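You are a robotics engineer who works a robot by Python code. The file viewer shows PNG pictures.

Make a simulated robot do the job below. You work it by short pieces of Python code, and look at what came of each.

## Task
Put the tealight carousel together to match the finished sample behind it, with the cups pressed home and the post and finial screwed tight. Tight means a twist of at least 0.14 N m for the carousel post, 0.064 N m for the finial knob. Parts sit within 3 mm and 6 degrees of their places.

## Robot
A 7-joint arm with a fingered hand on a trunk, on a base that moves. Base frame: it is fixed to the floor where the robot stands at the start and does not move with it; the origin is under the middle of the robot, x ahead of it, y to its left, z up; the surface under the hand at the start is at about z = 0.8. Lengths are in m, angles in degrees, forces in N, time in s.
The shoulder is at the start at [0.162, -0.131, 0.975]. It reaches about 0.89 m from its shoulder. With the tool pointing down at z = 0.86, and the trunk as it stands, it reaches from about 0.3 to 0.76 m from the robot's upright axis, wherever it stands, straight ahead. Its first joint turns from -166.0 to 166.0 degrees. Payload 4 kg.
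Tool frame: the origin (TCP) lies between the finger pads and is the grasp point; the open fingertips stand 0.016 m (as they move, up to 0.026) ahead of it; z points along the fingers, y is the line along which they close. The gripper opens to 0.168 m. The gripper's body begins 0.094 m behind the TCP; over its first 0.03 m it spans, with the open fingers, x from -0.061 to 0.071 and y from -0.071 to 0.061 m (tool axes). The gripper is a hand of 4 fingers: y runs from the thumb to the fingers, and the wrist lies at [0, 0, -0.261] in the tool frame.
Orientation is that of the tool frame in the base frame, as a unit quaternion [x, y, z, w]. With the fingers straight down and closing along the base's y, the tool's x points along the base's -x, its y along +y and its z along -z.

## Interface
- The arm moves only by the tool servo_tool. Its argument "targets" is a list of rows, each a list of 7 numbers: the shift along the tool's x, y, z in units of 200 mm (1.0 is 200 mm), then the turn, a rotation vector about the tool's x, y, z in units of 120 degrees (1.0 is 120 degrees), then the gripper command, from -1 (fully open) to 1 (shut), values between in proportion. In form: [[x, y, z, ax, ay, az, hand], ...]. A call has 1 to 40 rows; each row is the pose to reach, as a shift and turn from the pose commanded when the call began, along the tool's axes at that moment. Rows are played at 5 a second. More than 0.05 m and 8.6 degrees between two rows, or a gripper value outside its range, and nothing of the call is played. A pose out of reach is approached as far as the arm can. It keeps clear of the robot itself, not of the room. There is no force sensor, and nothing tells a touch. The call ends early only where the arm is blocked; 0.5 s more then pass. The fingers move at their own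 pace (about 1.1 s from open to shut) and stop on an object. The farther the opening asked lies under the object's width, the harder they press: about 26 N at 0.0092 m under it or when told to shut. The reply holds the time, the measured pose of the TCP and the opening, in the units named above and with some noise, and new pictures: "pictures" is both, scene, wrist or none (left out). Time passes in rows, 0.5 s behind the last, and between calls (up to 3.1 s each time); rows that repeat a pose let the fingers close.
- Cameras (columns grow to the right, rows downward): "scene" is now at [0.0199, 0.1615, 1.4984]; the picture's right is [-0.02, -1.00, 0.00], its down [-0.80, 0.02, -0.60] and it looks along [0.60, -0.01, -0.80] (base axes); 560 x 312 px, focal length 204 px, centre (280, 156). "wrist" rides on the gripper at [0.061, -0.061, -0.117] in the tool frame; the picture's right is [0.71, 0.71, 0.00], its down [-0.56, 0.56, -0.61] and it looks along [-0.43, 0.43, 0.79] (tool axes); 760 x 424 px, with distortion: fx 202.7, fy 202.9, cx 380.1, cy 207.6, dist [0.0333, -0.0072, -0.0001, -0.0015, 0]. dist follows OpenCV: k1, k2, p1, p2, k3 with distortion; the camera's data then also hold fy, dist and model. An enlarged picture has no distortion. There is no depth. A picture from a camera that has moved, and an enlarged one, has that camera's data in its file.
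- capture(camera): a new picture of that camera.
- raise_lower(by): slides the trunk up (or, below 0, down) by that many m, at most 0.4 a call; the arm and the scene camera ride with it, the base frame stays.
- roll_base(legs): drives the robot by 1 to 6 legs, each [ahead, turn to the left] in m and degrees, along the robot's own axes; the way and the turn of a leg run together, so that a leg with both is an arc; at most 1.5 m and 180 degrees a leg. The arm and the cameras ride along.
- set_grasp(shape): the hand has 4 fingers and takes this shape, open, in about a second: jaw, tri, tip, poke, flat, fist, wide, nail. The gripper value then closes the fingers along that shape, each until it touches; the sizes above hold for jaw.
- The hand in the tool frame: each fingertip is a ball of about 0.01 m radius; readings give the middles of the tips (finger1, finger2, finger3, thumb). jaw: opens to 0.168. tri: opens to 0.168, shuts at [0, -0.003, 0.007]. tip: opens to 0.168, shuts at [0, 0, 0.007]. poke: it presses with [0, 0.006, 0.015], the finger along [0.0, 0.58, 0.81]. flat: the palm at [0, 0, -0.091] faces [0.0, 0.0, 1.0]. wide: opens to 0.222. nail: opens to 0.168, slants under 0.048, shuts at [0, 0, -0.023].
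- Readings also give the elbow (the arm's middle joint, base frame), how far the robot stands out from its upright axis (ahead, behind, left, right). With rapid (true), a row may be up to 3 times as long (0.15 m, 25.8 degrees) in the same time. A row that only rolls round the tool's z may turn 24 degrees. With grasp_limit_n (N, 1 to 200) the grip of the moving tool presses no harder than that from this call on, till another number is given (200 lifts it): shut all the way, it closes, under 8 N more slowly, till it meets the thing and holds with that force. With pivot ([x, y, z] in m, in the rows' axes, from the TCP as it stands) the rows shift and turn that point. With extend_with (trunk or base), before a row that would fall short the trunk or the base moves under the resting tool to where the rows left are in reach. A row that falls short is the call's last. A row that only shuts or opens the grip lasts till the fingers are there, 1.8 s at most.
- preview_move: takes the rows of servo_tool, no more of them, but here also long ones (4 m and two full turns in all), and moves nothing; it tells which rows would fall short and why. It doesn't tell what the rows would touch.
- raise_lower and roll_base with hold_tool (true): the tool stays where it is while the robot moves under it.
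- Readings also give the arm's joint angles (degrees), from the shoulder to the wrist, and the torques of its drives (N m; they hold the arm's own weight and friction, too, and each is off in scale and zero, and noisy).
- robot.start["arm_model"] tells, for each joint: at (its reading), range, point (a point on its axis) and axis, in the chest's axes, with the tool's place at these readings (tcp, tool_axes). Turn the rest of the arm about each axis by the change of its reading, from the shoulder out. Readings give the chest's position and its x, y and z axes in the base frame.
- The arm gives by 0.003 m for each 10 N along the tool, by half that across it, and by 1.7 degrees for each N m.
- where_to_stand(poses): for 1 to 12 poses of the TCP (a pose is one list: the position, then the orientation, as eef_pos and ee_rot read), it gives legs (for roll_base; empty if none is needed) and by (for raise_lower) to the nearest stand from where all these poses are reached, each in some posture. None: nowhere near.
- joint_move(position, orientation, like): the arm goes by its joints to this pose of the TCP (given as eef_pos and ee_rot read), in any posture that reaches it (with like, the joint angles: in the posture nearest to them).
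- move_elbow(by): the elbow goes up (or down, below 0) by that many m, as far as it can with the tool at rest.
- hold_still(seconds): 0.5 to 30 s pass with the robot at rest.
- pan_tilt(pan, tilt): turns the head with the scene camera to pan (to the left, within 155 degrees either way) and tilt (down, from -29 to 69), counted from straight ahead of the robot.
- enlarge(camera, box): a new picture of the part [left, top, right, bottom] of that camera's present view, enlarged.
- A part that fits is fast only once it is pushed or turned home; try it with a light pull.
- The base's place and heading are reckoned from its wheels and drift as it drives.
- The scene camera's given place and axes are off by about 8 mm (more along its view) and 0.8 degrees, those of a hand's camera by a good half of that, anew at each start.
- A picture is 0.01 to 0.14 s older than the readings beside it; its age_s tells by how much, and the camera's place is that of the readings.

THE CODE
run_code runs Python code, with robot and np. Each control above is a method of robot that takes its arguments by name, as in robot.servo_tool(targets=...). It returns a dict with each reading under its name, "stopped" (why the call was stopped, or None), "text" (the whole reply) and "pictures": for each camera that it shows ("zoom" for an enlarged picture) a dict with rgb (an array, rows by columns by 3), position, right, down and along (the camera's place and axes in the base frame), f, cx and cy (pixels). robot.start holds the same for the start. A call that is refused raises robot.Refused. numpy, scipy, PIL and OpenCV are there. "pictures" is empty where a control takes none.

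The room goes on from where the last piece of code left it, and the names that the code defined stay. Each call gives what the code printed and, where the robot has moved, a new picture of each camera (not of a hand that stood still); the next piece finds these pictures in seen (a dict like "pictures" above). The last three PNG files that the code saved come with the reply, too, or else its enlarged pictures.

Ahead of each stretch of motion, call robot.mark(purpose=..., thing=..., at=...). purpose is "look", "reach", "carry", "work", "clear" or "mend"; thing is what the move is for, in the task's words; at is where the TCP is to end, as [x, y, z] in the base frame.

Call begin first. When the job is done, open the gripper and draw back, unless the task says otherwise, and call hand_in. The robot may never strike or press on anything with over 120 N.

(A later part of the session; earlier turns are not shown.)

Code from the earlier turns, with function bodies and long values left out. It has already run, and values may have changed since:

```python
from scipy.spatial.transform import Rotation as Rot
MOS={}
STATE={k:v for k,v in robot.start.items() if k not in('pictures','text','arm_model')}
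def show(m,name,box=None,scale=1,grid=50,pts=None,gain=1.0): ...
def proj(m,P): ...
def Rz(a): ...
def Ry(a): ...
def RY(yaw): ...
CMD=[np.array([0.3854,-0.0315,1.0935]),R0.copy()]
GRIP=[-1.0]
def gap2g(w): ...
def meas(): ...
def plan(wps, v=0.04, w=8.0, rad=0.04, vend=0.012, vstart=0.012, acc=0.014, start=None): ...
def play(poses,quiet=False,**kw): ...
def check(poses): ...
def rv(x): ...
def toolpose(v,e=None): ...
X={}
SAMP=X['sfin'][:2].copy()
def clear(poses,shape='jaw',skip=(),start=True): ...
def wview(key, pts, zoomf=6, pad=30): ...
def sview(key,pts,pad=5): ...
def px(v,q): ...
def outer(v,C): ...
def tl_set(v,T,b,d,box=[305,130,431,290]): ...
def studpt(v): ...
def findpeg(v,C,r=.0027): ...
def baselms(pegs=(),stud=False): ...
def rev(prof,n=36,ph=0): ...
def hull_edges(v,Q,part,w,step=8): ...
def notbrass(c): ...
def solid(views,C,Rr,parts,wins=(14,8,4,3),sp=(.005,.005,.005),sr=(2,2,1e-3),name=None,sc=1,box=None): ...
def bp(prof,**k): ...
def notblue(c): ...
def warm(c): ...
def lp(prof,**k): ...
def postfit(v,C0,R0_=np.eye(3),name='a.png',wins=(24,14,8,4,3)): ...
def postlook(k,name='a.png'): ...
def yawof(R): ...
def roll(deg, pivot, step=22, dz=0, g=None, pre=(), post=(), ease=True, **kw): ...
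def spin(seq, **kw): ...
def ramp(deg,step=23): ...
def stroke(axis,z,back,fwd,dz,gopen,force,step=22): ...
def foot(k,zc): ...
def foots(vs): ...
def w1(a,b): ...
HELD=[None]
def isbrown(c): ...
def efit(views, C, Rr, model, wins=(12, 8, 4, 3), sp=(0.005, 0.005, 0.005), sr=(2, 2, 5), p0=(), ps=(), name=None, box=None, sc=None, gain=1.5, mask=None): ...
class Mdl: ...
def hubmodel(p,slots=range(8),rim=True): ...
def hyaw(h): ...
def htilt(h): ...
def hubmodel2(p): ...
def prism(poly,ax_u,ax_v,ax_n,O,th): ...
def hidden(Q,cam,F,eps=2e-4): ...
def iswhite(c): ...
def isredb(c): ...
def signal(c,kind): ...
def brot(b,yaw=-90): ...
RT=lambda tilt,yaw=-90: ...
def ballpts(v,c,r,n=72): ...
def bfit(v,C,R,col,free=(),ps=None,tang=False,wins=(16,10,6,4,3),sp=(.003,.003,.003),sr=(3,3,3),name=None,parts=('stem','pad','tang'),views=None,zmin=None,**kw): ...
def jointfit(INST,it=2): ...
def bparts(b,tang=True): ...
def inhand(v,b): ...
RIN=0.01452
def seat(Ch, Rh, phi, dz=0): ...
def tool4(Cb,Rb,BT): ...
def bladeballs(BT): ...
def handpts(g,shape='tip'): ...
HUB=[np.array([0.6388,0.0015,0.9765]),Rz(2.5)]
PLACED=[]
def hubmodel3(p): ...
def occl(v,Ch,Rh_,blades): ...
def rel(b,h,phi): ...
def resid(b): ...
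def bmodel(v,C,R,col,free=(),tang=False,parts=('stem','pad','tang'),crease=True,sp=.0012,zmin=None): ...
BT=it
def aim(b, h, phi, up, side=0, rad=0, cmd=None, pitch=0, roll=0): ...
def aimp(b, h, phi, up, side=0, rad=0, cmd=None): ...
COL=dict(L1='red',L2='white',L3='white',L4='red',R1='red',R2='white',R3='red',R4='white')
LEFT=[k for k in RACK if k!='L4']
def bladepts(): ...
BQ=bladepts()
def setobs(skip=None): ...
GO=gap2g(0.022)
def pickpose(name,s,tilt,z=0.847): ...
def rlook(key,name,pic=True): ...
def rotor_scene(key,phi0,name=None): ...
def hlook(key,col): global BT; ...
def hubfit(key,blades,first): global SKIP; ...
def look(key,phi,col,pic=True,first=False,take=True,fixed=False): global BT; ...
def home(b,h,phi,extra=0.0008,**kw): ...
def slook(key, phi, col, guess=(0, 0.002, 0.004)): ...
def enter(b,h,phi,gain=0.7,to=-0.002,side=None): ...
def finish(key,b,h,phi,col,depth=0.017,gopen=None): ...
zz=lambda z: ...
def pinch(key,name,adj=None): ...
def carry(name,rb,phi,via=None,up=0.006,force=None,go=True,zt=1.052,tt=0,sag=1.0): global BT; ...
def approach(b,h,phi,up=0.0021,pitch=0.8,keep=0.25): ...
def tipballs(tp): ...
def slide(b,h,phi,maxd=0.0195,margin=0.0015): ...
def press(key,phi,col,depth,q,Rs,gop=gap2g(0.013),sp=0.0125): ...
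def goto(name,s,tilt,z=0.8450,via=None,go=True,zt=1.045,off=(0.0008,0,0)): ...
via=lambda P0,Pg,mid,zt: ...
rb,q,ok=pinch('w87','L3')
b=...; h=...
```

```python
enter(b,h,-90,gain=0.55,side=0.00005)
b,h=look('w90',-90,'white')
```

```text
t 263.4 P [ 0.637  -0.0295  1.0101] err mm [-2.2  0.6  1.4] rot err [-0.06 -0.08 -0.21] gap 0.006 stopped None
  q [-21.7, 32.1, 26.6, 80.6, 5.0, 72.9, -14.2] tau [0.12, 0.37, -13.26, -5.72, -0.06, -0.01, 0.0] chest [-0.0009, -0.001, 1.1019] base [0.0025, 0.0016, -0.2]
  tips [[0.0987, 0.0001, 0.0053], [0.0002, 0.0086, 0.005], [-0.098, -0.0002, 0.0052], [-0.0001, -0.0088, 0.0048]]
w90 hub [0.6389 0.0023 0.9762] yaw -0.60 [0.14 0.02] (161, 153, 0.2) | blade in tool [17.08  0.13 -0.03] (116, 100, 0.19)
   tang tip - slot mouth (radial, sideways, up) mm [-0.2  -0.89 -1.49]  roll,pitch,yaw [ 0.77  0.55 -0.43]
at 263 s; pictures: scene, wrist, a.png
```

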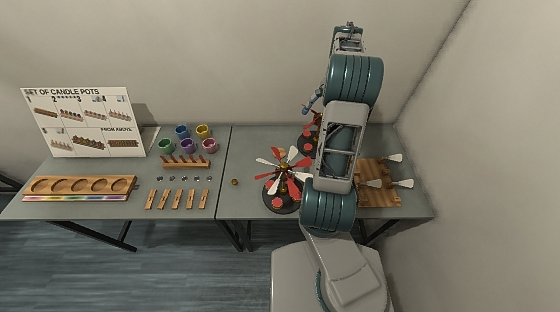

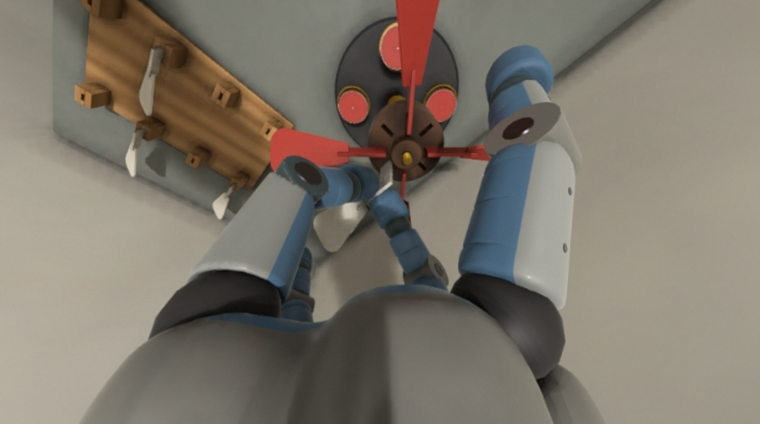

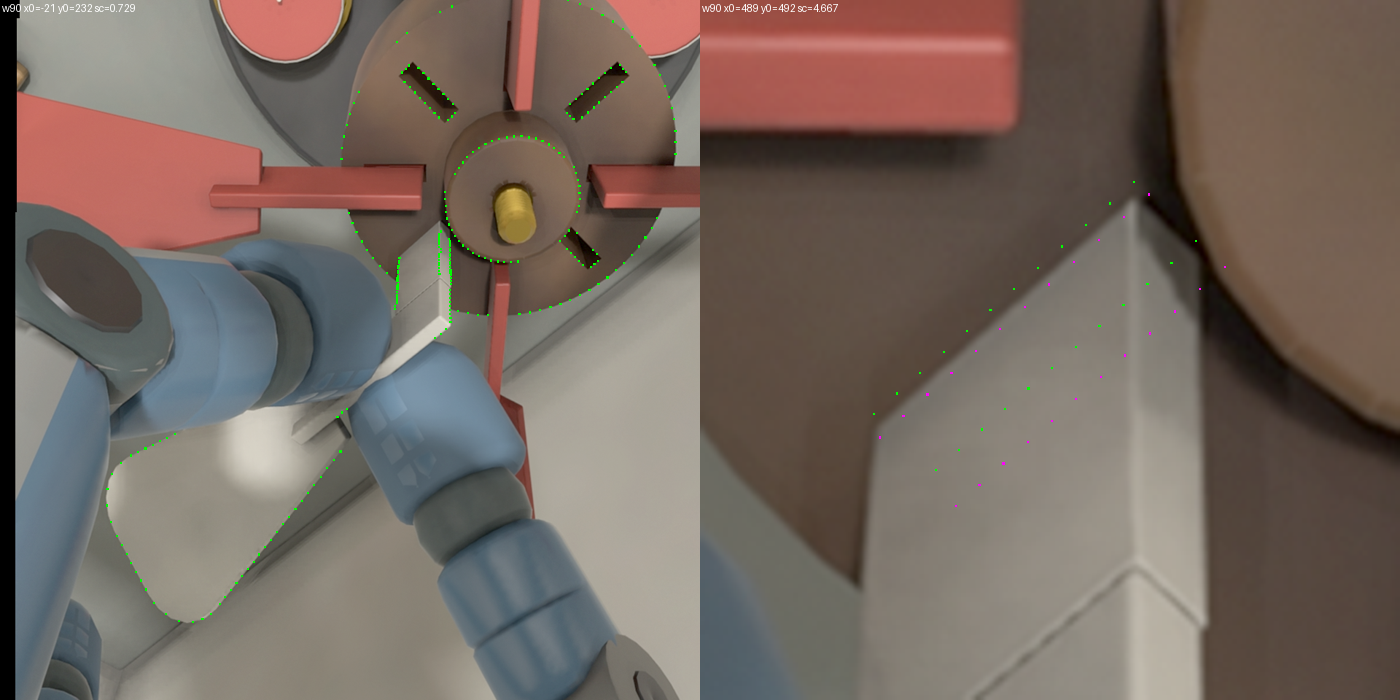

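```python
depth,q,Rs,ok=slide(b,h,-90,margin=0.001)
if ok: b,h,d=press('w91',-90,'white',depth,q,Rs,gop=gap2g(0.010),sp=0.015)
```

```text
depth 13.5 limited by ball 9
t 264.3 P [ 0.6381 -0.029   0.9966] err mm [-1.4  1.2 -0.1] rot err [-0.06  0.08 -0.22] gap 0.006 stopped None
  q [-21.9, 32.3, 27.6, 81.6, 4.5, 70.9, -13.7] tau [-0.05, 0.37, -13.46, -5.74, -0.09, -0.05, 0.03] chest [-0.0008, -0.001, 1.1019] base [0.0025, 0.0016, -0.2]
  tips [[0.0987, 0.0001, 0.0053], [0.0002, 0.0086, 0.005], [-0.098, -0.0002, 0.0052], [-0.0001, -0.0088, 0.0048]]
t 266.9 P [ 0.6382 -0.0271  1.0013] err mm [-1.3  0.8  0.8] rot err [-0.06 -0.08 -0.21] gap 0.0003 stopped None
  q [-23.7, 34.5, 27.9, 80.3, 4.7, 71.9, -14.3] tau [0.53, -0.09, -13.29, -5.67, 0.13, 0.05, -0.06] chest [-0.0008, -0.001, 1.102] base [0.0025, 0.0016, -0.2]
  tips [[0.1087, 0.0005, -0.0015], [0.0001, 0.0051, 0.0056], [-0.1093, -0.0005, -0.0013], [0.0006, -0.0049, 0.0061]]
w91 hub [0.6389 0.0023 0.9757] yaw -0.67 [ 1.14 -0.03] (152, 145, 0.22) blade off seat mm [ 0.31 -0.31  0.43] [0.19 0.98 0.01] (59, 54, 0.16)
at 267 s; pictures: scene, wrist, a.png
```

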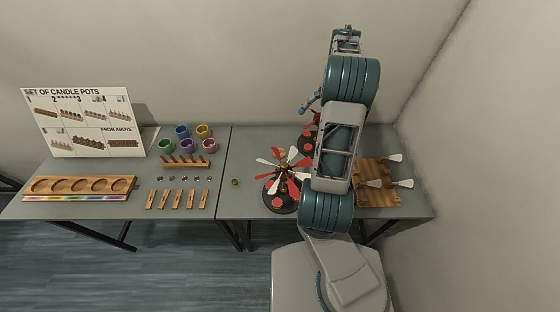

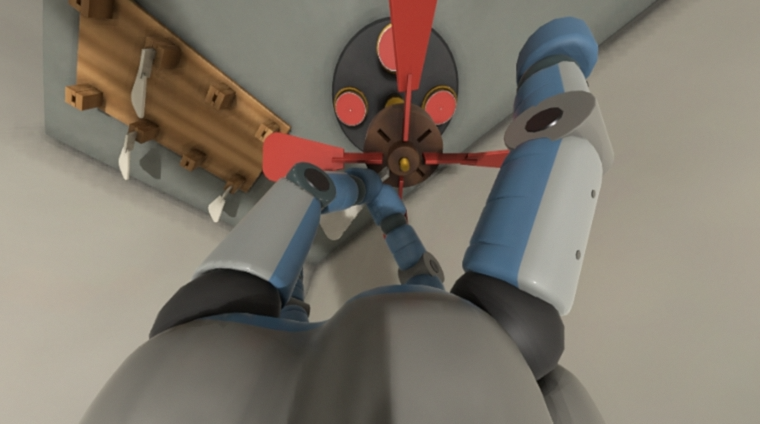

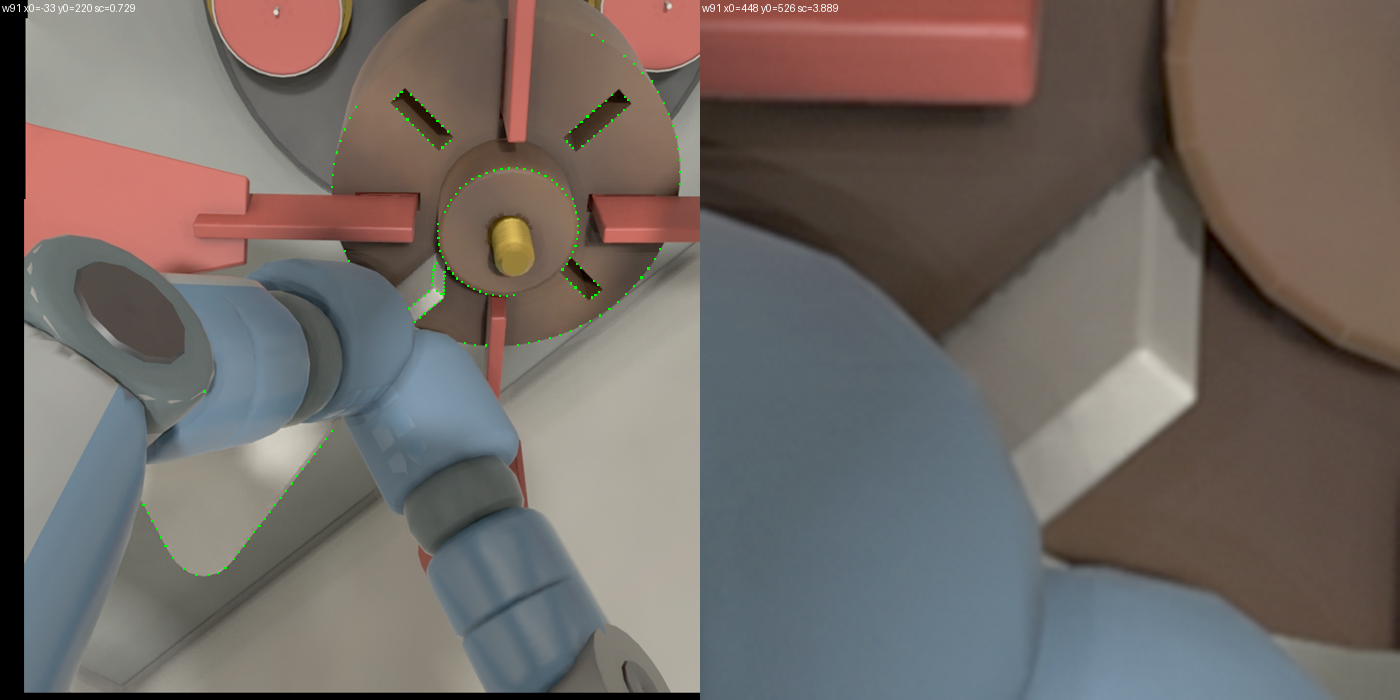

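```python
PLACED.append((6,'white'));HELD[0]=None;HUB[0]=np.array([0.6390,0.0022,0.9757]);HUB[1]=Rz(-0.67)
if goto('L2',0.0165,-3,zt=1.04,off=(0.0004,0,0)): rb,q=rlook('w92','L2')
```

```text
clear: {'sample': 66, 'wall': 82, 'rack': (18, [0.41, -0.16, 0.84]), 'pots': 384, 'finial': 370, 'post': 36, 'base': 138, 'hub': 39, 'rotor': 25, 'blades': (9, [0.41, -0.16, 0.84])}
14 rows: every row is in reach
t 270.2 P [ 0.409  -0.1606  0.8461] err mm [-1.1  0.9  1.1] rot err [ 0.   -0.08  0.16] gap 0.0205 stopped None
  q [-18.7, 64.4, 17.3, 134.9, 2.2, 25.6, -46.7] tau [0.23, -0.29, -8.63, -3.76, 0.05, -0.1, 0.03] chest [-0.0009, -0.001, 1.1022] base [0.0025, 0.0016, -0.2]
  tips [[0.1247, 0.0001, -0.0119], [0.0, 0.0204, 0.0079], [-0.1227, 0.0001, -0.0126], [0.0002, -0.0194, 0.0075]]
stands out [0.48, 0.255, 0.267, 0.298]
L2 [ 0.4101 -0.1451  0.8449] [ 0.87  0.15 -0.33] 136 129 0.26 | pinch point in blade (s, side, below top) mm [15.87 -1.    4.51]
at 270 s; pictures: scene, wrist, b.png
```

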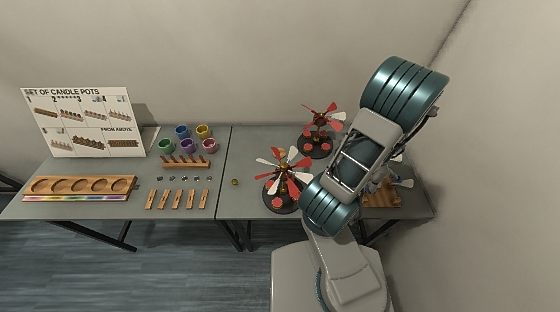

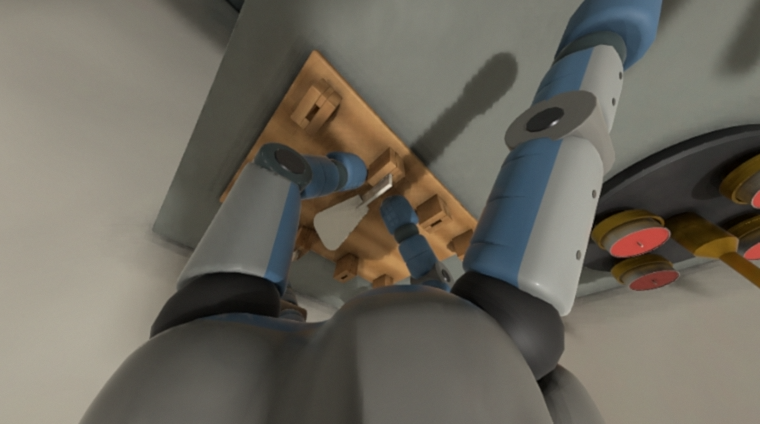

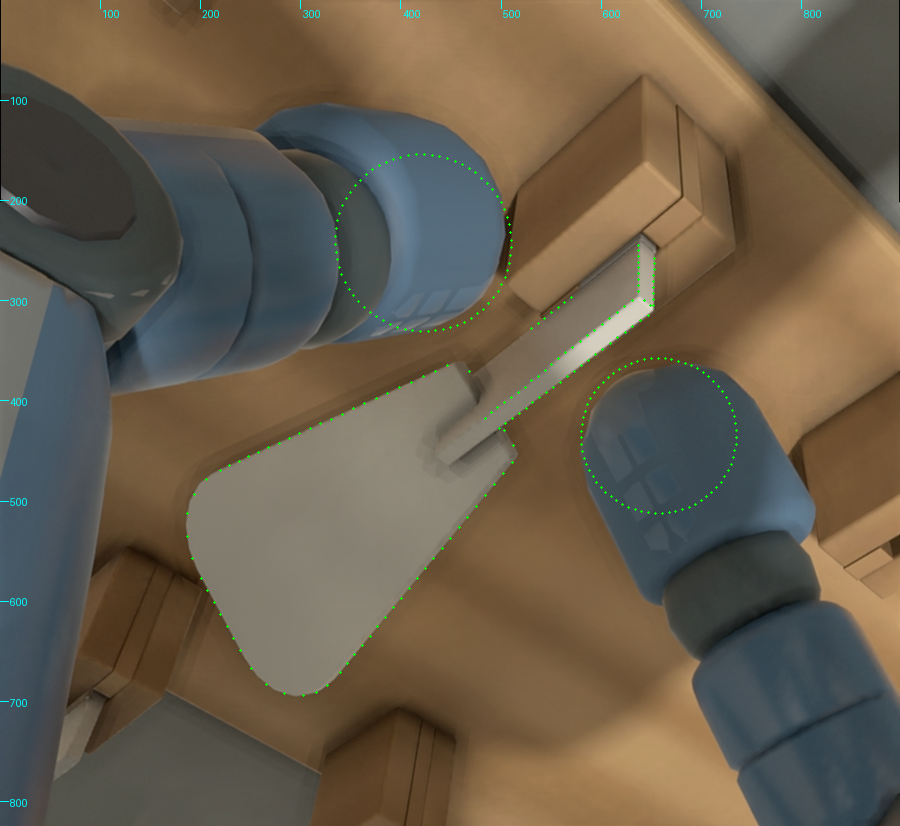

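```python
def carry(name,rb,phi,via=None,up=0.005,force=None,go=True,zt=1.052,tt=0,sag=1.0):
    global BT
    P,R=meas();BT=(R.T@(rb['C']-P),R.T@rb['R']@Ry(sag));HELD[0]=bladeballs(BT)
    Cs,Rs=seat(*HUB,phi,0.023+up);Ph,Rh=tool4(Cs+Rs@[.0009,0,0],Rs,BT)
    P0=CMD[0].copy();R0_=CMD[1];y0=yawof(R0_);dy=((yawof(Rh)-y0+180)%360)-180;mid=lambda t:Rz(dy*t)@RT(tt)
    u=np.r_[(Ph-P0)[:2],0];L=np.linalg.norm(u);u/=L
    w=[(P0+[-.0005,0,0.046],None,None)]+(via(P0,Ph,mid) if via else [(np.r_[(P0+u*.2*L)[:2],1.0],mid(.25),None),(np.r_[(P0+u*.5*L)[:2],zt],mid(.6),None)])+[(np.r_[(Ph-u*.010)[:2],zt],mid(.97),None),(np.r_[Ph[:2],Ph[2]+.014],Rh,None),(Ph,None,None)]
    ps=plan(w,v=0.042,rad=[.012]+[.05]*(len(w)-4)+[.022,.004],vend=0.005,vstart=0.004,acc=0.011)
    setobs(name);c=clear([p for p in ps if p[0][2]>.88],shape='tip',start=False);ok=check(ps)
    if go and ok and c>0.0012:
        robot.mark(purpose='carry',thing=COL[name]+' blade',at=[float(x) for x in Ph-[0,0,.023+up]])
        play(ps,**({'grasp_limit_n':force} if force else {}));LEFT.remove(name);return True
    print(np.round([p[0] for p in ps],3));return False
rb,q,ok=pinch('w93','L2',adj=[0.6,-0.2,-0.3])
if ok and carry('L2',rb,180,tt=0,force=7): b,h=look('w94',180,'white',first=True)
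```

```text
t 271.7 P [ 0.41   -0.1606  0.8463] err mm [-0.7  1.1  1.6] rot err [ 0.08 -0.   -0.  ] gap 0.0046 stopped None
  q [-18.7, 64.2, 17.1, 134.7, 2.3, 26.0, -46.6] tau [0.06, -0.27, -7.57, -3.19, -0.15, -0.14, -0.02] chest [-0.0013, -0.0009, 1.1023] base [0.0025, 0.0016, -0.2]
  tips [[0.119, 0.0, -0.0079], [0.001, 0.0082, 0.0058], [-0.1173, 0.0, -0.0075], [-0.001, -0.0095, 0.0051]]
L2 [ 0.4095 -0.1447  0.8445] [ 0.75 -1.58 -0.7 ] 86 80 0.21 | pinch point in blade (s, side, below top) mm [16.3   0.54  4.01]
held
clear: {'sample': 87, 'wall': 66, 'rack': 60, 'pots': 417, 'finial': 379, 'post': (10, [0.61, 0.0, 1.02]), 'base': 137, 'hub': (4, [0.61, 0.0, 1.02]), 'rotor': (8, [0.61, 0.0, 1.02]), 'blades': 56}
18 rows: every row is in reach
t 275.7 P [0.6065 0.0019 1.0177] err mm [-1.2  0.  -0.3] rot err [-0.11  0.05 -0.05] gap 0.0021 stopped None
  q [-30.0, 42.0, 26.2, 79.9, -2.3, 78.8, 80.1] tau [-0.14, 0.43, -13.4, -5.7, -0.13, 0.04, -0.02] chest [-0.0008, -0.0011, 1.1022] base [0.0025, 0.0016, -0.2]
  tips [[0.0973, 0.0003, 0.0053], [0.0, 0.008, 0.0057], [-0.0974, 0.0002, 0.0052], [-0.0006, -0.0096, 0.0053]]
w94 hub [0.6384 0.002  0.976 ] yaw -0.71 [ 0.16 -0.16] (150, 141, 0.19) | blade in tool [16.25 -1.16  0.16] (112, 111, 0.19)
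   tang tip - slot mouth (radial, sideways, up) mm [ 1.07 -0.53  5.32]  roll,pitch,yaw [ 0.75 -0.05  0.51]
at 276 s; pictures: scene, wrist, b.png, a.png
```

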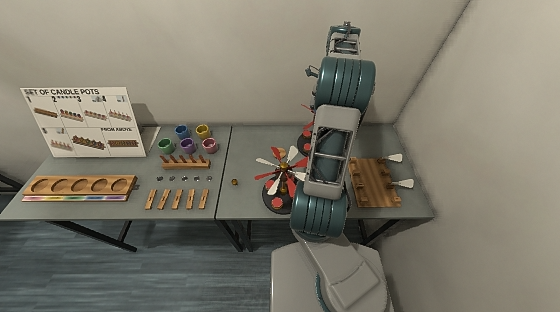

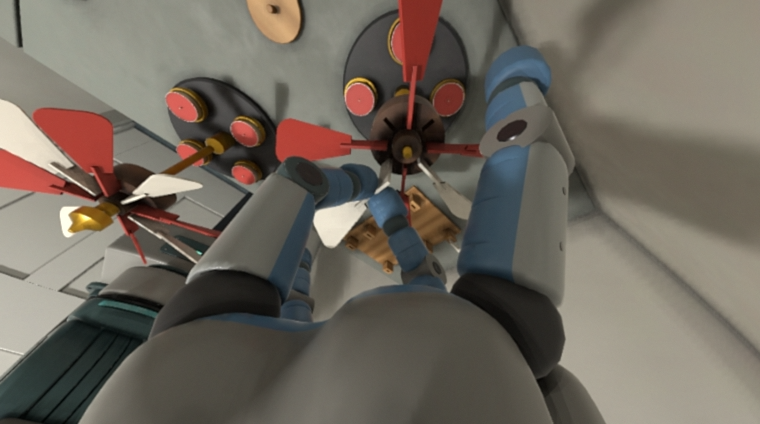

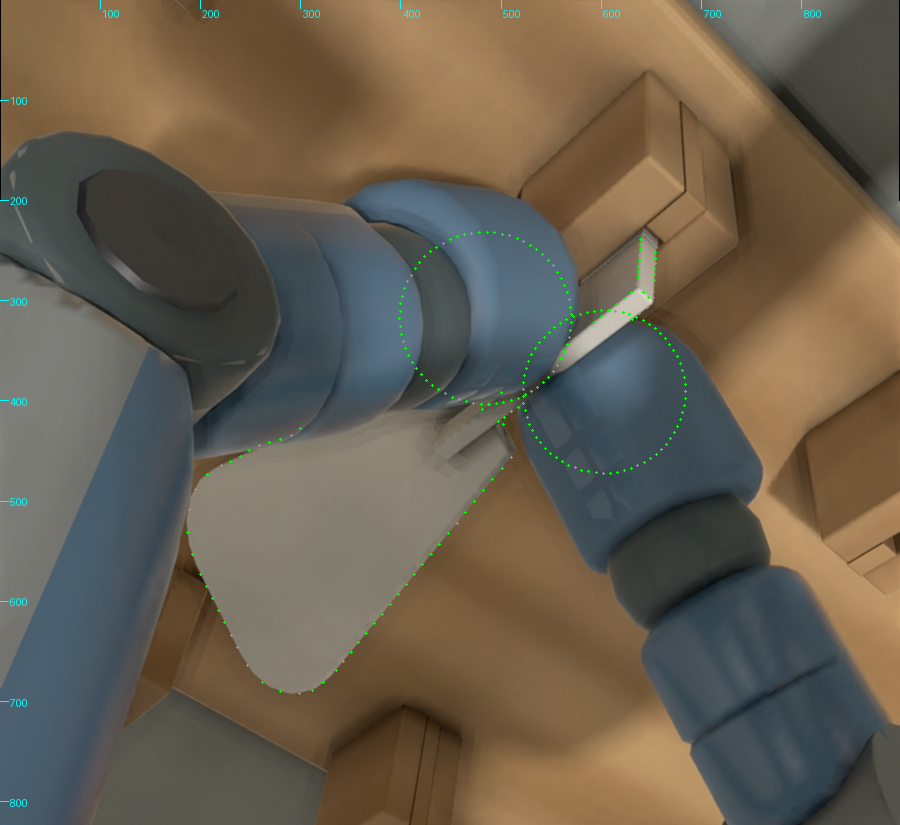

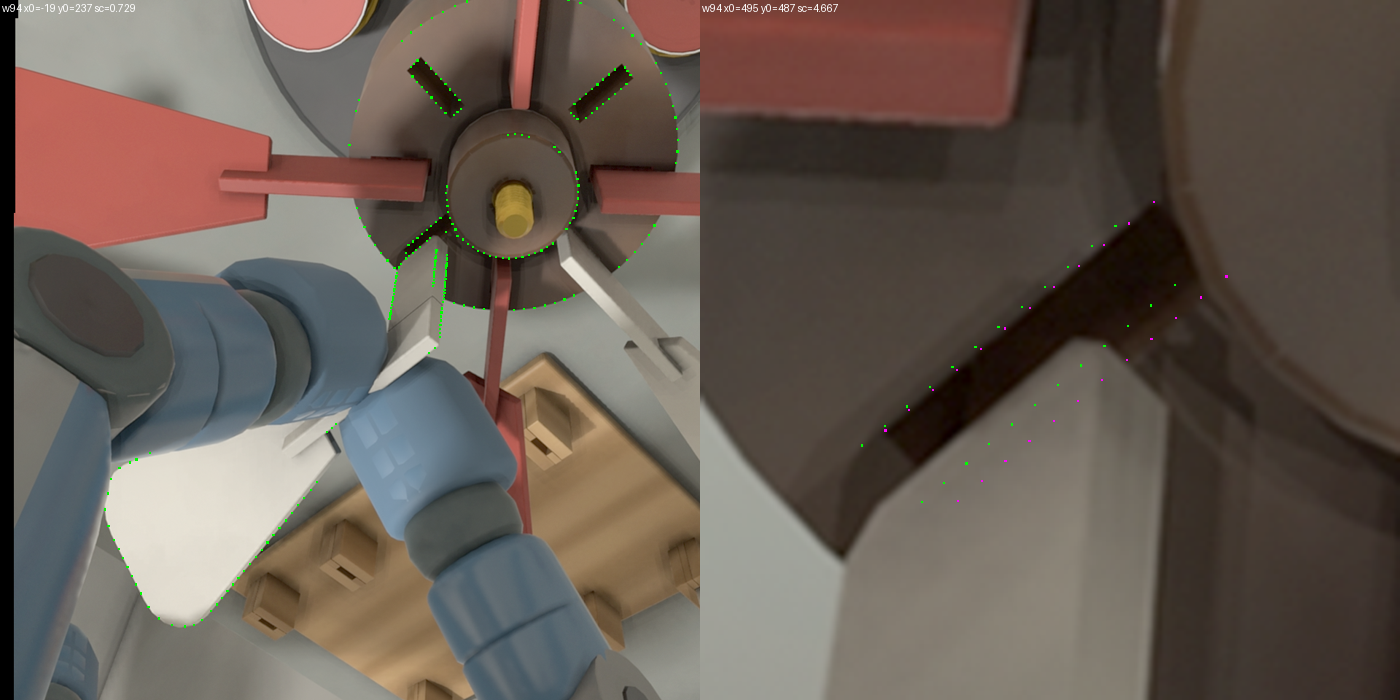

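```python
def iswhite(c): return (c.max(1)>36)&(c[:,0]-c[:,2]<0.36*c[:,0])&(c[:,2]-c[:,0]<8)
b,h=look('w94',180,'white',take=False);resid(b)
def approach(b,h,phi,up=0.0021,pitch=0.6,keep=0.3,under=0.0004):
    d_,a=rel(b,h,phi);ls=lambda x:np.sign(x)*min(abs(x)*.4,under)
    Pn,Rn=aim(b,h,phi,up,side=ls(d_[1]),rad=ls(d_[0]),pitch=pitch,roll=keep*a[0]);d=Pn-CMD[0];P0=CMD[0].copy();w=Rot.from_matrix(CMD[1].T@Rn).as_rotvec();R0_=CMD[1]
    ps=[(P0+d*[t,t,tz],R0_@rv(w*t),1.0) for t,tz in(((.45,.25),(.9,.55),(1,.82),(1,1)) if d_[2]>.007 else ((.6,.3),(1,.7),(1,1)))]
    if check(ps+[(Pn-[0,0,.02],Rn,1.0)]): play(ps);return True
if approach(b,h,180,pitch=0.2): b,h=look('w95',180,'white')
```

```text
w94 hub [0.6384 0.002  0.976 ] yaw -0.71 [ 0.16 -0.16] (150, 141, 0.19) | blade in tool [16.25 -1.17  0.13] (127, 125, 0.19)
   tang tip - slot mouth (radial, sideways, up) mm [ 1.06 -0.53  5.35]  roll,pitch,yaw [ 0.76 -0.02  0.51]
stem sil [ 1.   1.2 -0.1] [25.8  1.2 -0.1] 5 / 22 res -0.18 sd 0.35
stem sil [  0.1   1.2 -10.9] [ 0.1  1.2 -2.2] 8 / 9 res -0.02 sd 0.07
pad sil [34.6  7.2  1.1] [71.1 13.4  6.4] 19 / 22 res 0.06 sd 0.14
pad sil [84.5  4.   0.8] [84.5 -5.3 -7.1] 7 / 7 res 0.07 sd 0.17
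pad sil [ 71.1 -13.4 -14.2] [ 65.  -12.4 -13.3] 3 / 22 res -1.05 sd 0.15
tang sil [ 10.2  -1.3 -13.7] [ 10.2  -1.3 -31.9] 20 / 20 res -0.04 sd 0.08
tang sil [  9.8  -1.3 -33.5] [  9.4  -1.3 -34.2] 2 / 2 res 0.44 sd 0.04
tang sil [  8.1  -1.3 -34.9] [  1.9  -1.3 -34.9] 8 / 8 res 0.05 sd 0.18
tang sil [  0.6  -1.3 -34.2] [  0.2  -1.3 -33.5] 2 / 2 res -0.35 sd 0.08
tang sil [ -0.2   1.3 -31.9] [ -0.2   1.3 -12.8] 21 / 21 res 0.41 sd 0.18
tang cre [ -0.2  -1.3 -31.9] [ -0.2  -1.3 -14.7] 19 / 21 res 0.44 sd 0.58
tang sil [ -0.2   0.4 -32.8] [ -0.2  -0.4 -32.8] 2 / 2 res -0.00 sd 0.02
4 rows: every row is in reach
t 276.7 P [0.6079 0.002  1.016 ] err mm [-0.3  0.7  1.3] rot err [-0.08  0.28  0.1 ] gap 0.0021 stopped None
  q [-29.9, 42.6, 26.5, 79.9, -4.6, 78.5, 82.1] tau [0.11, 0.32, -13.36, -5.66, 0.02, 0.04, -0.06] chest [-0.0009, -0.001, 1.1022] base [0.0025, 0.0016, -0.2]
  tips [[0.0973, 0.0003, 0.0053], [0.0, 0.008, 0.0057], [-0.0974, 0.0002, 0.0052], [-0.0006, -0.0096, 0.0053]]
w95 hub [0.6391 0.0021 0.9767] yaw -0.57 [ 0.18 -0.17] (143, 133, 0.19) | blade in tool [16.29 -1.17  0.15] (126, 124, 0.24)
   tang tip - slot mouth (radial, sideways, up) mm [ 0.44 -0.82  2.94]  roll,pitch,yaw [ 0.19 -0.07  0.02]
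at 277 s; pictures: scene, wrist, a.png
```

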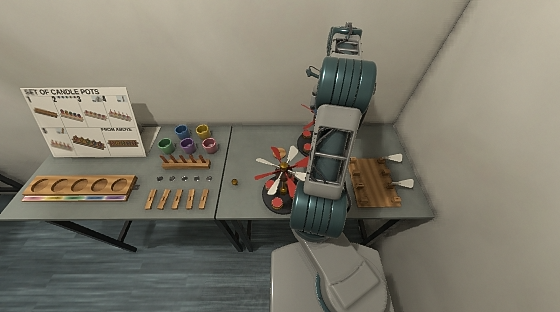

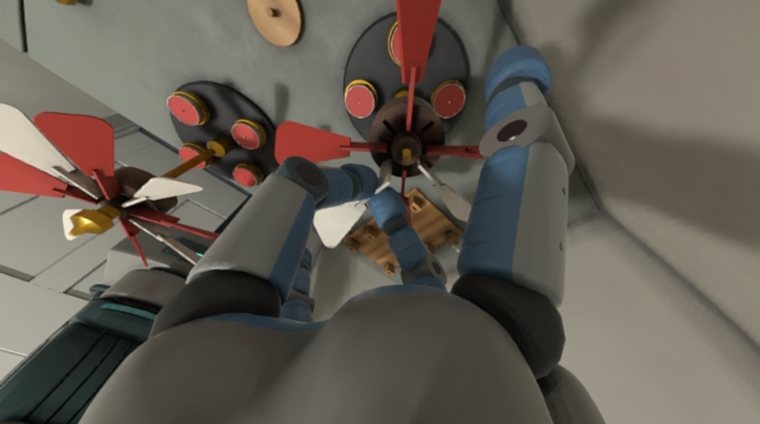

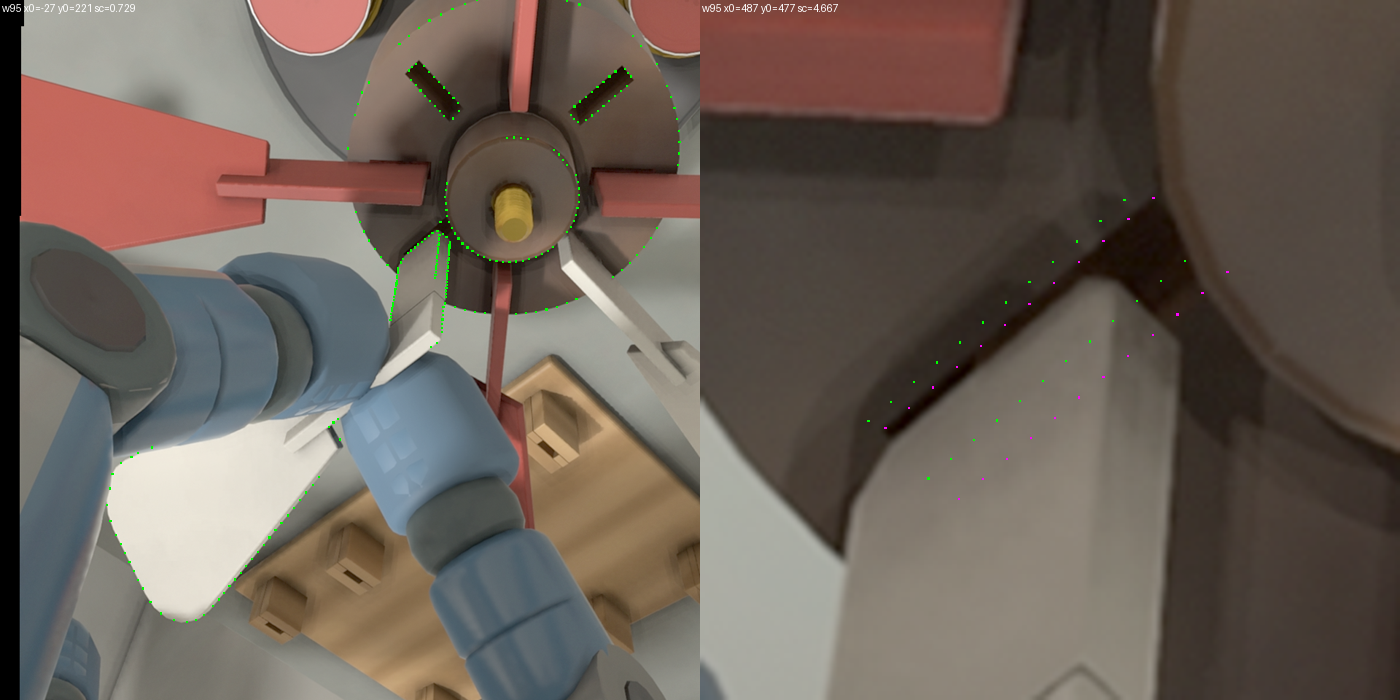

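```python
enter(b,h,180,gain=0.6,side=0.00058,to=-0.0018)
b,h=look('w96',180,'white')
```

```text
t 277.8 P [0.6066 0.0016 1.0108] err mm [-1.9  0.9  0.9] rot err [-0.08  0.28  0.1 ] gap 0.0021 stopped None
  q [-29.9, 42.8, 26.7, 80.5, -4.3, 77.7, 81.7] tau [0.35, 0.12, -12.96, -5.71, -0.01, 0.06, -0.06] chest [-0.0008, -0.001, 1.1022] base [0.0025, 0.0016, -0.2]
  tips [[0.0973, 0.0003, 0.0053], [0.0, 0.008, 0.0057], [-0.0974, 0.0002, 0.0052], [-0.0006, -0.0096, 0.0053]]
w96 hub [0.6378 0.0027 0.976 ] yaw -0.59 [ 0.25 -0.17] (145, 136, 0.25) | blade in tool [16.21 -1.08  0.15] (96, 92, 0.24)
   tang tip - slot mouth (radial, sideways, up) mm [ 0.11  0.14 -1.63]  roll,pitch,yaw [-0.02  0.55  0.03]
at 278 s; pictures: scene, wrist, a.png
```

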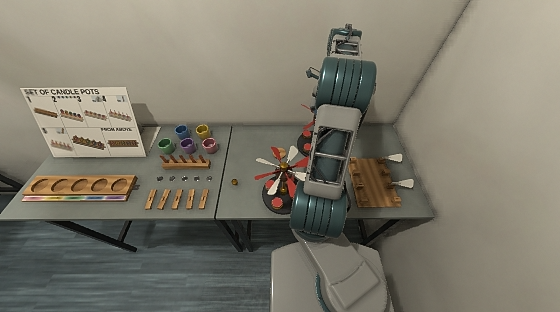

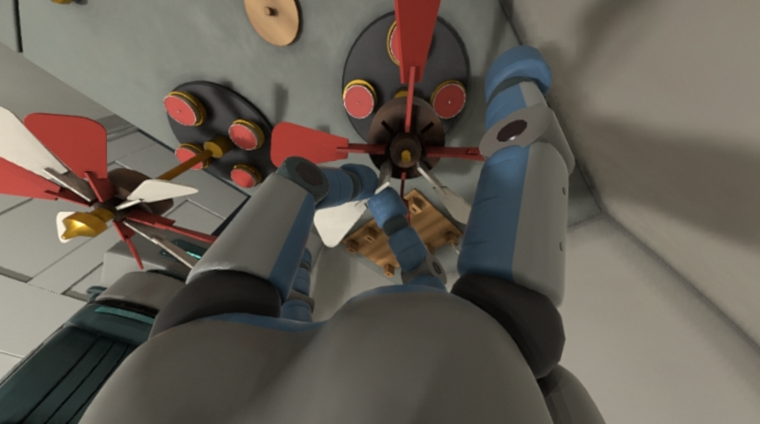

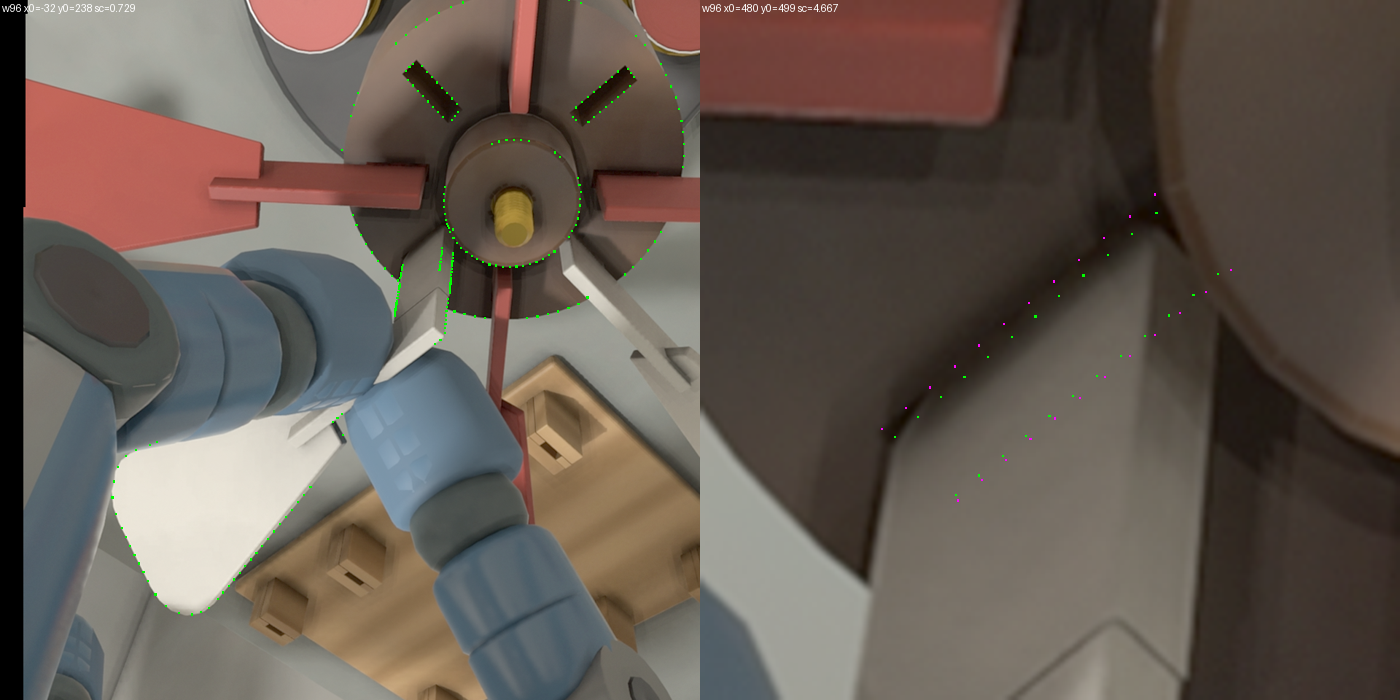

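```python
def press(key,phi,col,depth,q,Rs,gop=gap2g(0.010),sp=0.015):
    HELD[0]=None;P1=CMD[0].copy();Rc=CMD[1];Pa=P1+Rs@[sp-q[0],-0.7*q[1],0];zz=lambda z:np.r_[Pa[:2],z];zt=1.0005+0.023-depth+0.004
    robot.mark(purpose='work',thing=col+' blade',at=[float(x) for x in zz(1.0005)])
    play([(P1,Rc,gop),(P1+[0,0,.008],Rc,gop),(zz(zt-.001),Rc,gop),(zz(zt),Rc,1.0),(zz(zt),Rc,1.0)]+[(zz(zt+(1.0005-zt)*t),Rc,1.0) for t in(.4,.77,1)],grasp_limit_n=10)
    return slook(key,phi,col,guess=(0,0.003,0.006))
depth,q,Rs,ok=slide(b,h,180,margin=0.001)
if ok: b,h,d=press('w97',180,'white',depth,q,Rs)
```

```text
depth 16.5 limited by ball 9
t 278.7 P [0.6072 0.0014 0.9959] err mm [-1.4  0.6  0.9] rot err [-0.08  0.28  0.1 ] gap 0.0021 stopped None
  q [-30.3, 43.1, 27.7, 82.1, -3.6, 75.1, 81.0] tau [0.05, 0.32, -13.43, -5.66, 0.04, 0.06, -0.07] chest [-0.0008, -0.001, 1.1022] base [0.0025, 0.0016, -0.2]
  tips [[0.0973, 0.0003, 0.0053], [0.0, 0.008, 0.0057], [-0.0974, 0.0002, 0.0052], [-0.0006, -0.0096, 0.0053]]
t 281.3 P [0.6099 0.003  1.0008] err mm [-0.4  1.5  0.3] rot err [-0.2   0.17 -0.01] gap 0.0 stopped None
  q [-29.8, 42.3, 27.6, 81.0, -4.0, 76.3, 81.7] tau [0.15, 0.17, -13.28, -5.66, -0.02, 0.05, -0.04] chest [-0.0009, -0.001, 1.1022] base [0.0025, 0.0016, -0.2]
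  tips [[0.1076, -0.0006, 0.0011], [-0.0002, 0.0054, 0.005], [-0.1059, 0.0002, 0.0005], [-0.0003, -0.0059, 0.0045]]
w97 hub [0.6385 0.0029 0.975 ] yaw -0.56 [ 0.27 -0.74] (140, 132, 0.29) blade off seat mm [ 0.12 -0.16  0.47] [0.2  0.9  0.48] (46, 37, 0.22)
at 281 s; pictures: scene, wrist, a.png
```

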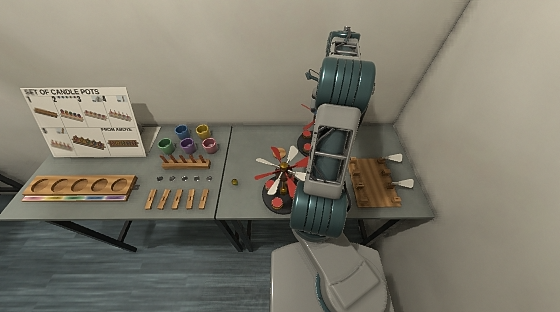

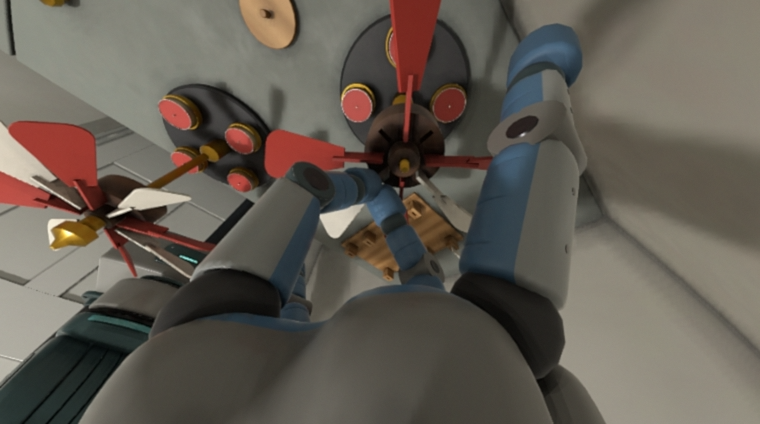

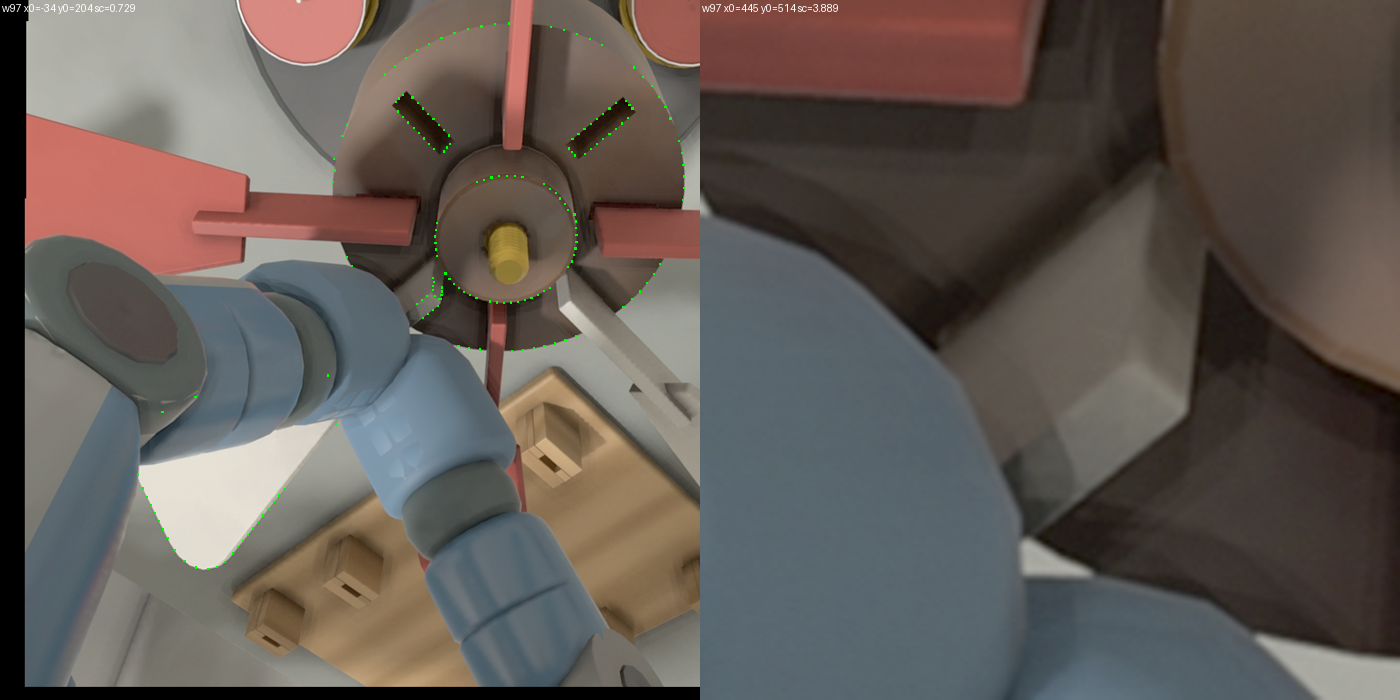

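```python
PLACED.append((4,'white'));HELD[0]=None
print(SAMP, X['sfin'],X['swick1'],X['swick2'])
c=X['sfin'][:2]
print('cup angles',[np.degrees(np.arctan2(*(X[k][:2]-c)[::-1])) for k in('swick1','swick2','swick3')])
key='s63' 
cand=[k for k in MOS if k[0]=='s' and MOS[k]['f']>1000 and all(0<proj(k,np.r_[c+d,0.984])[i]<MOS[k]['rgb'].shape[1-i] for d in([.1,0],[-.1,0],[0,.1],[0,-.1]) for i in(0,1))]
print(cand)
s=sview('s97',[np.r_[c,0.98]+[a,b_,0] for a in(-.1,.1) for b_ in(-.1,.1)]+[np.r_[c-[.08,0],0.81]],pad=2)
for key in cand[:2]+['s97']:
    sc=[]
    for a in np.arange(0,90,.5):
        t=0
        for k in range(4):
            cc=px(key,proj(key,np.r_[c,0.976]+(BQ[36:]+[RIN,0,.012])@Rz(a+90*k).T));t+=(isredb(cc)&(cc[:,0]>60)).mean()
        sc.append(t)
    sc=np.array(sc);print(key,np.argmax(sc)*.5,sc.max())
a=np.argmax(sc)*.5
show('s97','a.png',scale=1.6,gain=1.2,pts=np.vstack([proj('s97',np.r_[c,0.976]+(BQ[36::3]+[RIN,0,.012])@Rz(a+90*k).T) for k in range(4)]))
m=wview('w97b',[np.r_[c,z]+[a_,b_,0] for a_ in(-.07,.09) for b_ in(-.09,.06) for z in(0.82,1.02)]);show('w97b','b.png',scale=min(1,1400/m['rgb'].shape[1]),gain=1.2,grid=200)
```

```text
[0.3852 0.1549] [0.3859 0.1562 1.0223] [0.3345 0.1804 0.8412] [0.3622 0.1046 0.8412]
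cup angles [np.float64(154.82961332633548), np.float64(-114.73770650967616), np.float64(67.29960626342314)]
['s0', 's1', 's39b']
s0 20.0 3.8388888888888886
s1 20.0 3.833333333333333
s97 20.0 3.511111111111111
at 281 s; pictures: a.png, b.png
```

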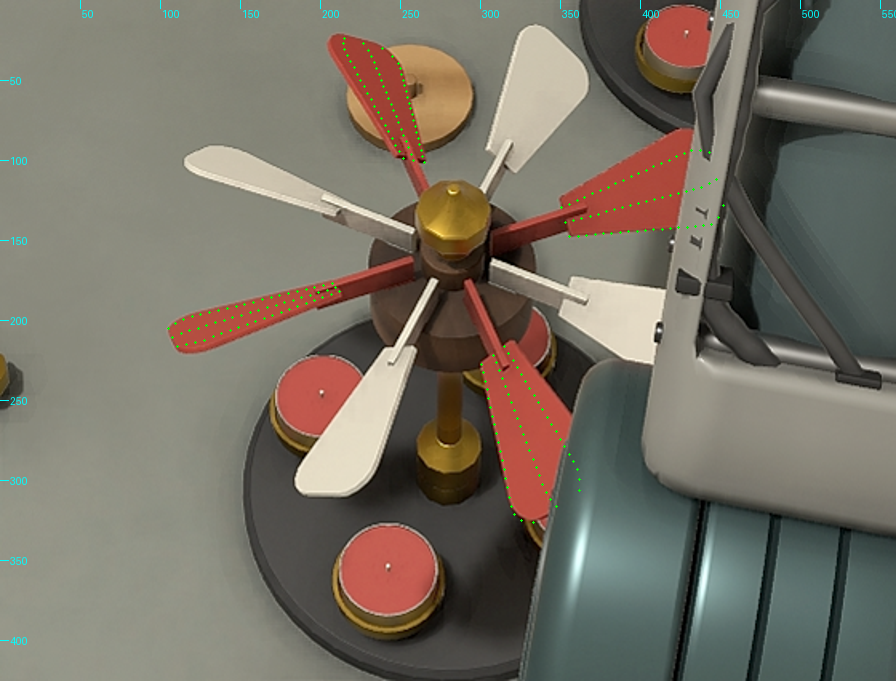

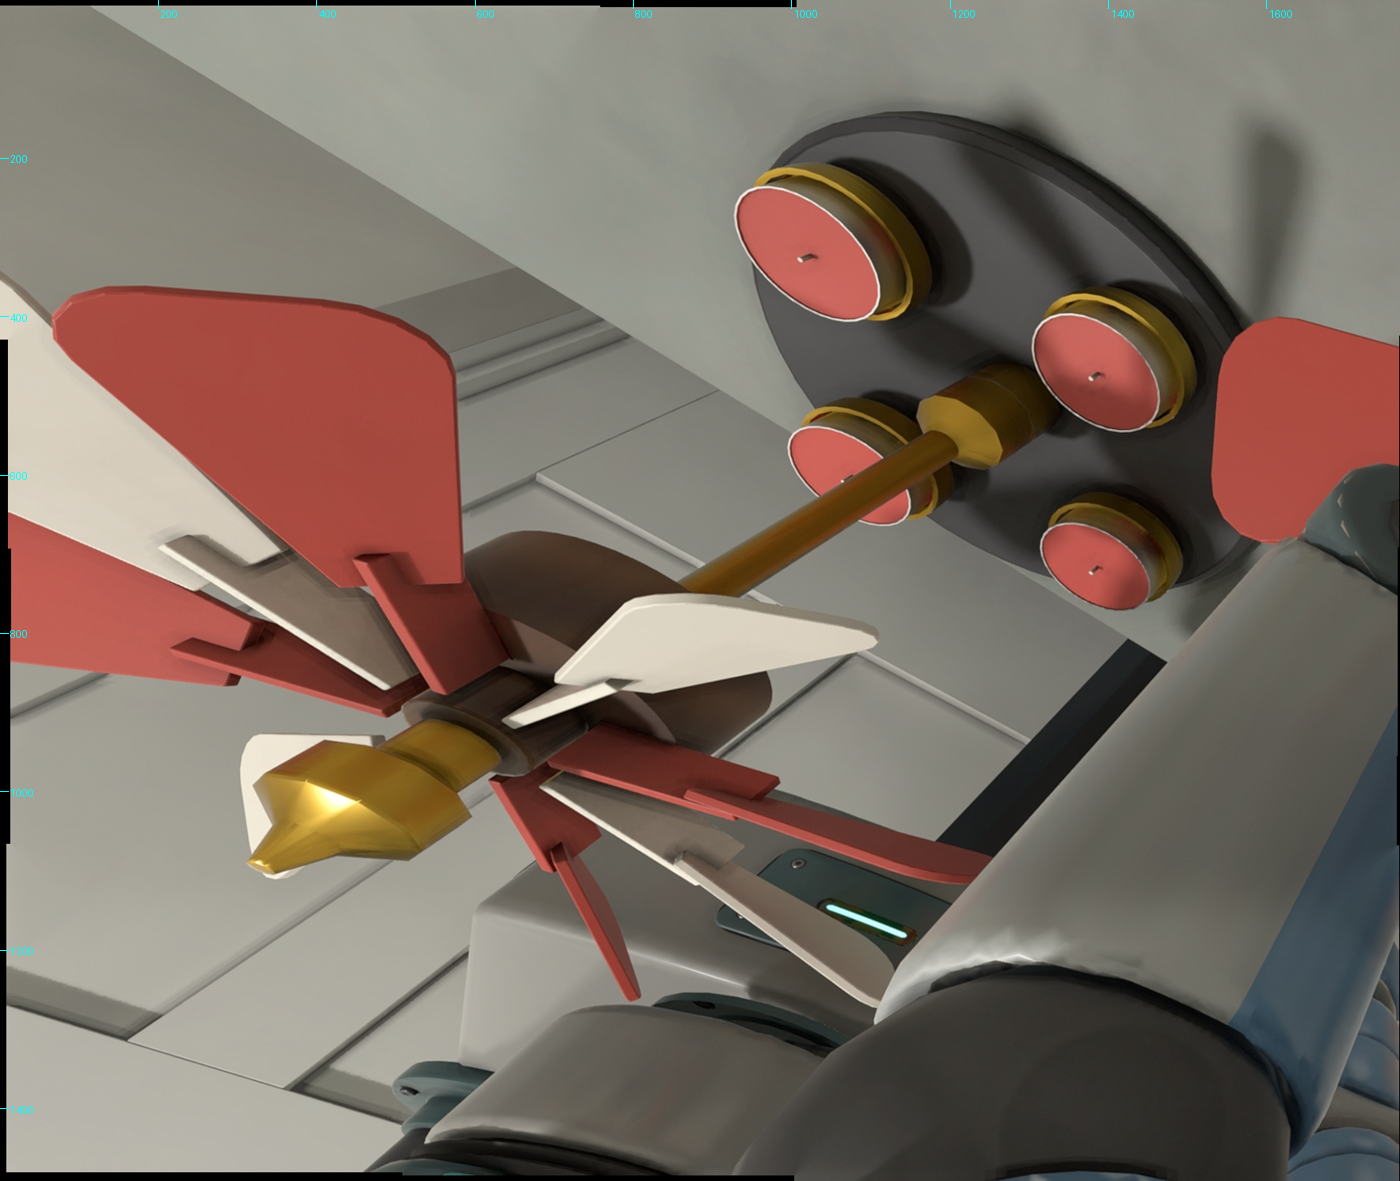

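```python
P,R=toolpose('w97');ax=CMD[0]+(h['C']-P);ax[2]=0;P0=CMD[0].copy();R0_=CMD[1];ang=45.6
ts=(1-np.cos(np.linspace(0,np.pi,10)[1:]))/2
ps=[(ax+Rz(ang*t)@(P0-ax)+[0,0,.0005],Rz(ang*t)@R0_,1.0) for t in ts]
if check(ps):
    robot.mark(purpose='work',thing='hub',at=[float(x) for x in ps[-1][0]])
    play(ps);HUB[1]=Rz(hyaw(h)+ang)
    b,h,d=slook('w98',-135,'white',guess=(0,0.002))
```

```text
9 rows: every row is in reach
t 283.6 P [ 0.6189 -0.0182  1.0013] err mm [0.1 0.8 0.3] rot err [0.24 0.25 0.15] gap 0.0 stopped None
  q [-24.1, 33.1, 27.5, 80.9, 8.8, 75.9, 27.3] tau [0.79, 0.56, -13.26, -5.6, 0.08, 0.02, -0.02] chest [-0.0009, -0.001, 1.1018] base [0.0025, 0.0016, -0.2]
  tips [[0.0983, -0.0001, 0.0054], [-0.0002, 0.0054, 0.005], [-0.0968, -0.0001, 0.0052], [-0.0003, -0.0059, 0.0045]]
w98 hub [0.6388 0.0053 0.9767] yaw 30.49 [-1.16 -0.17] (53, 25, 1.31) blade off seat mm [0.04 0.08 2.54] [ 0.14  1.32 -0.69] (10, 8, 0.22)
at 284 s; pictures: scene, wrist, a.png
```

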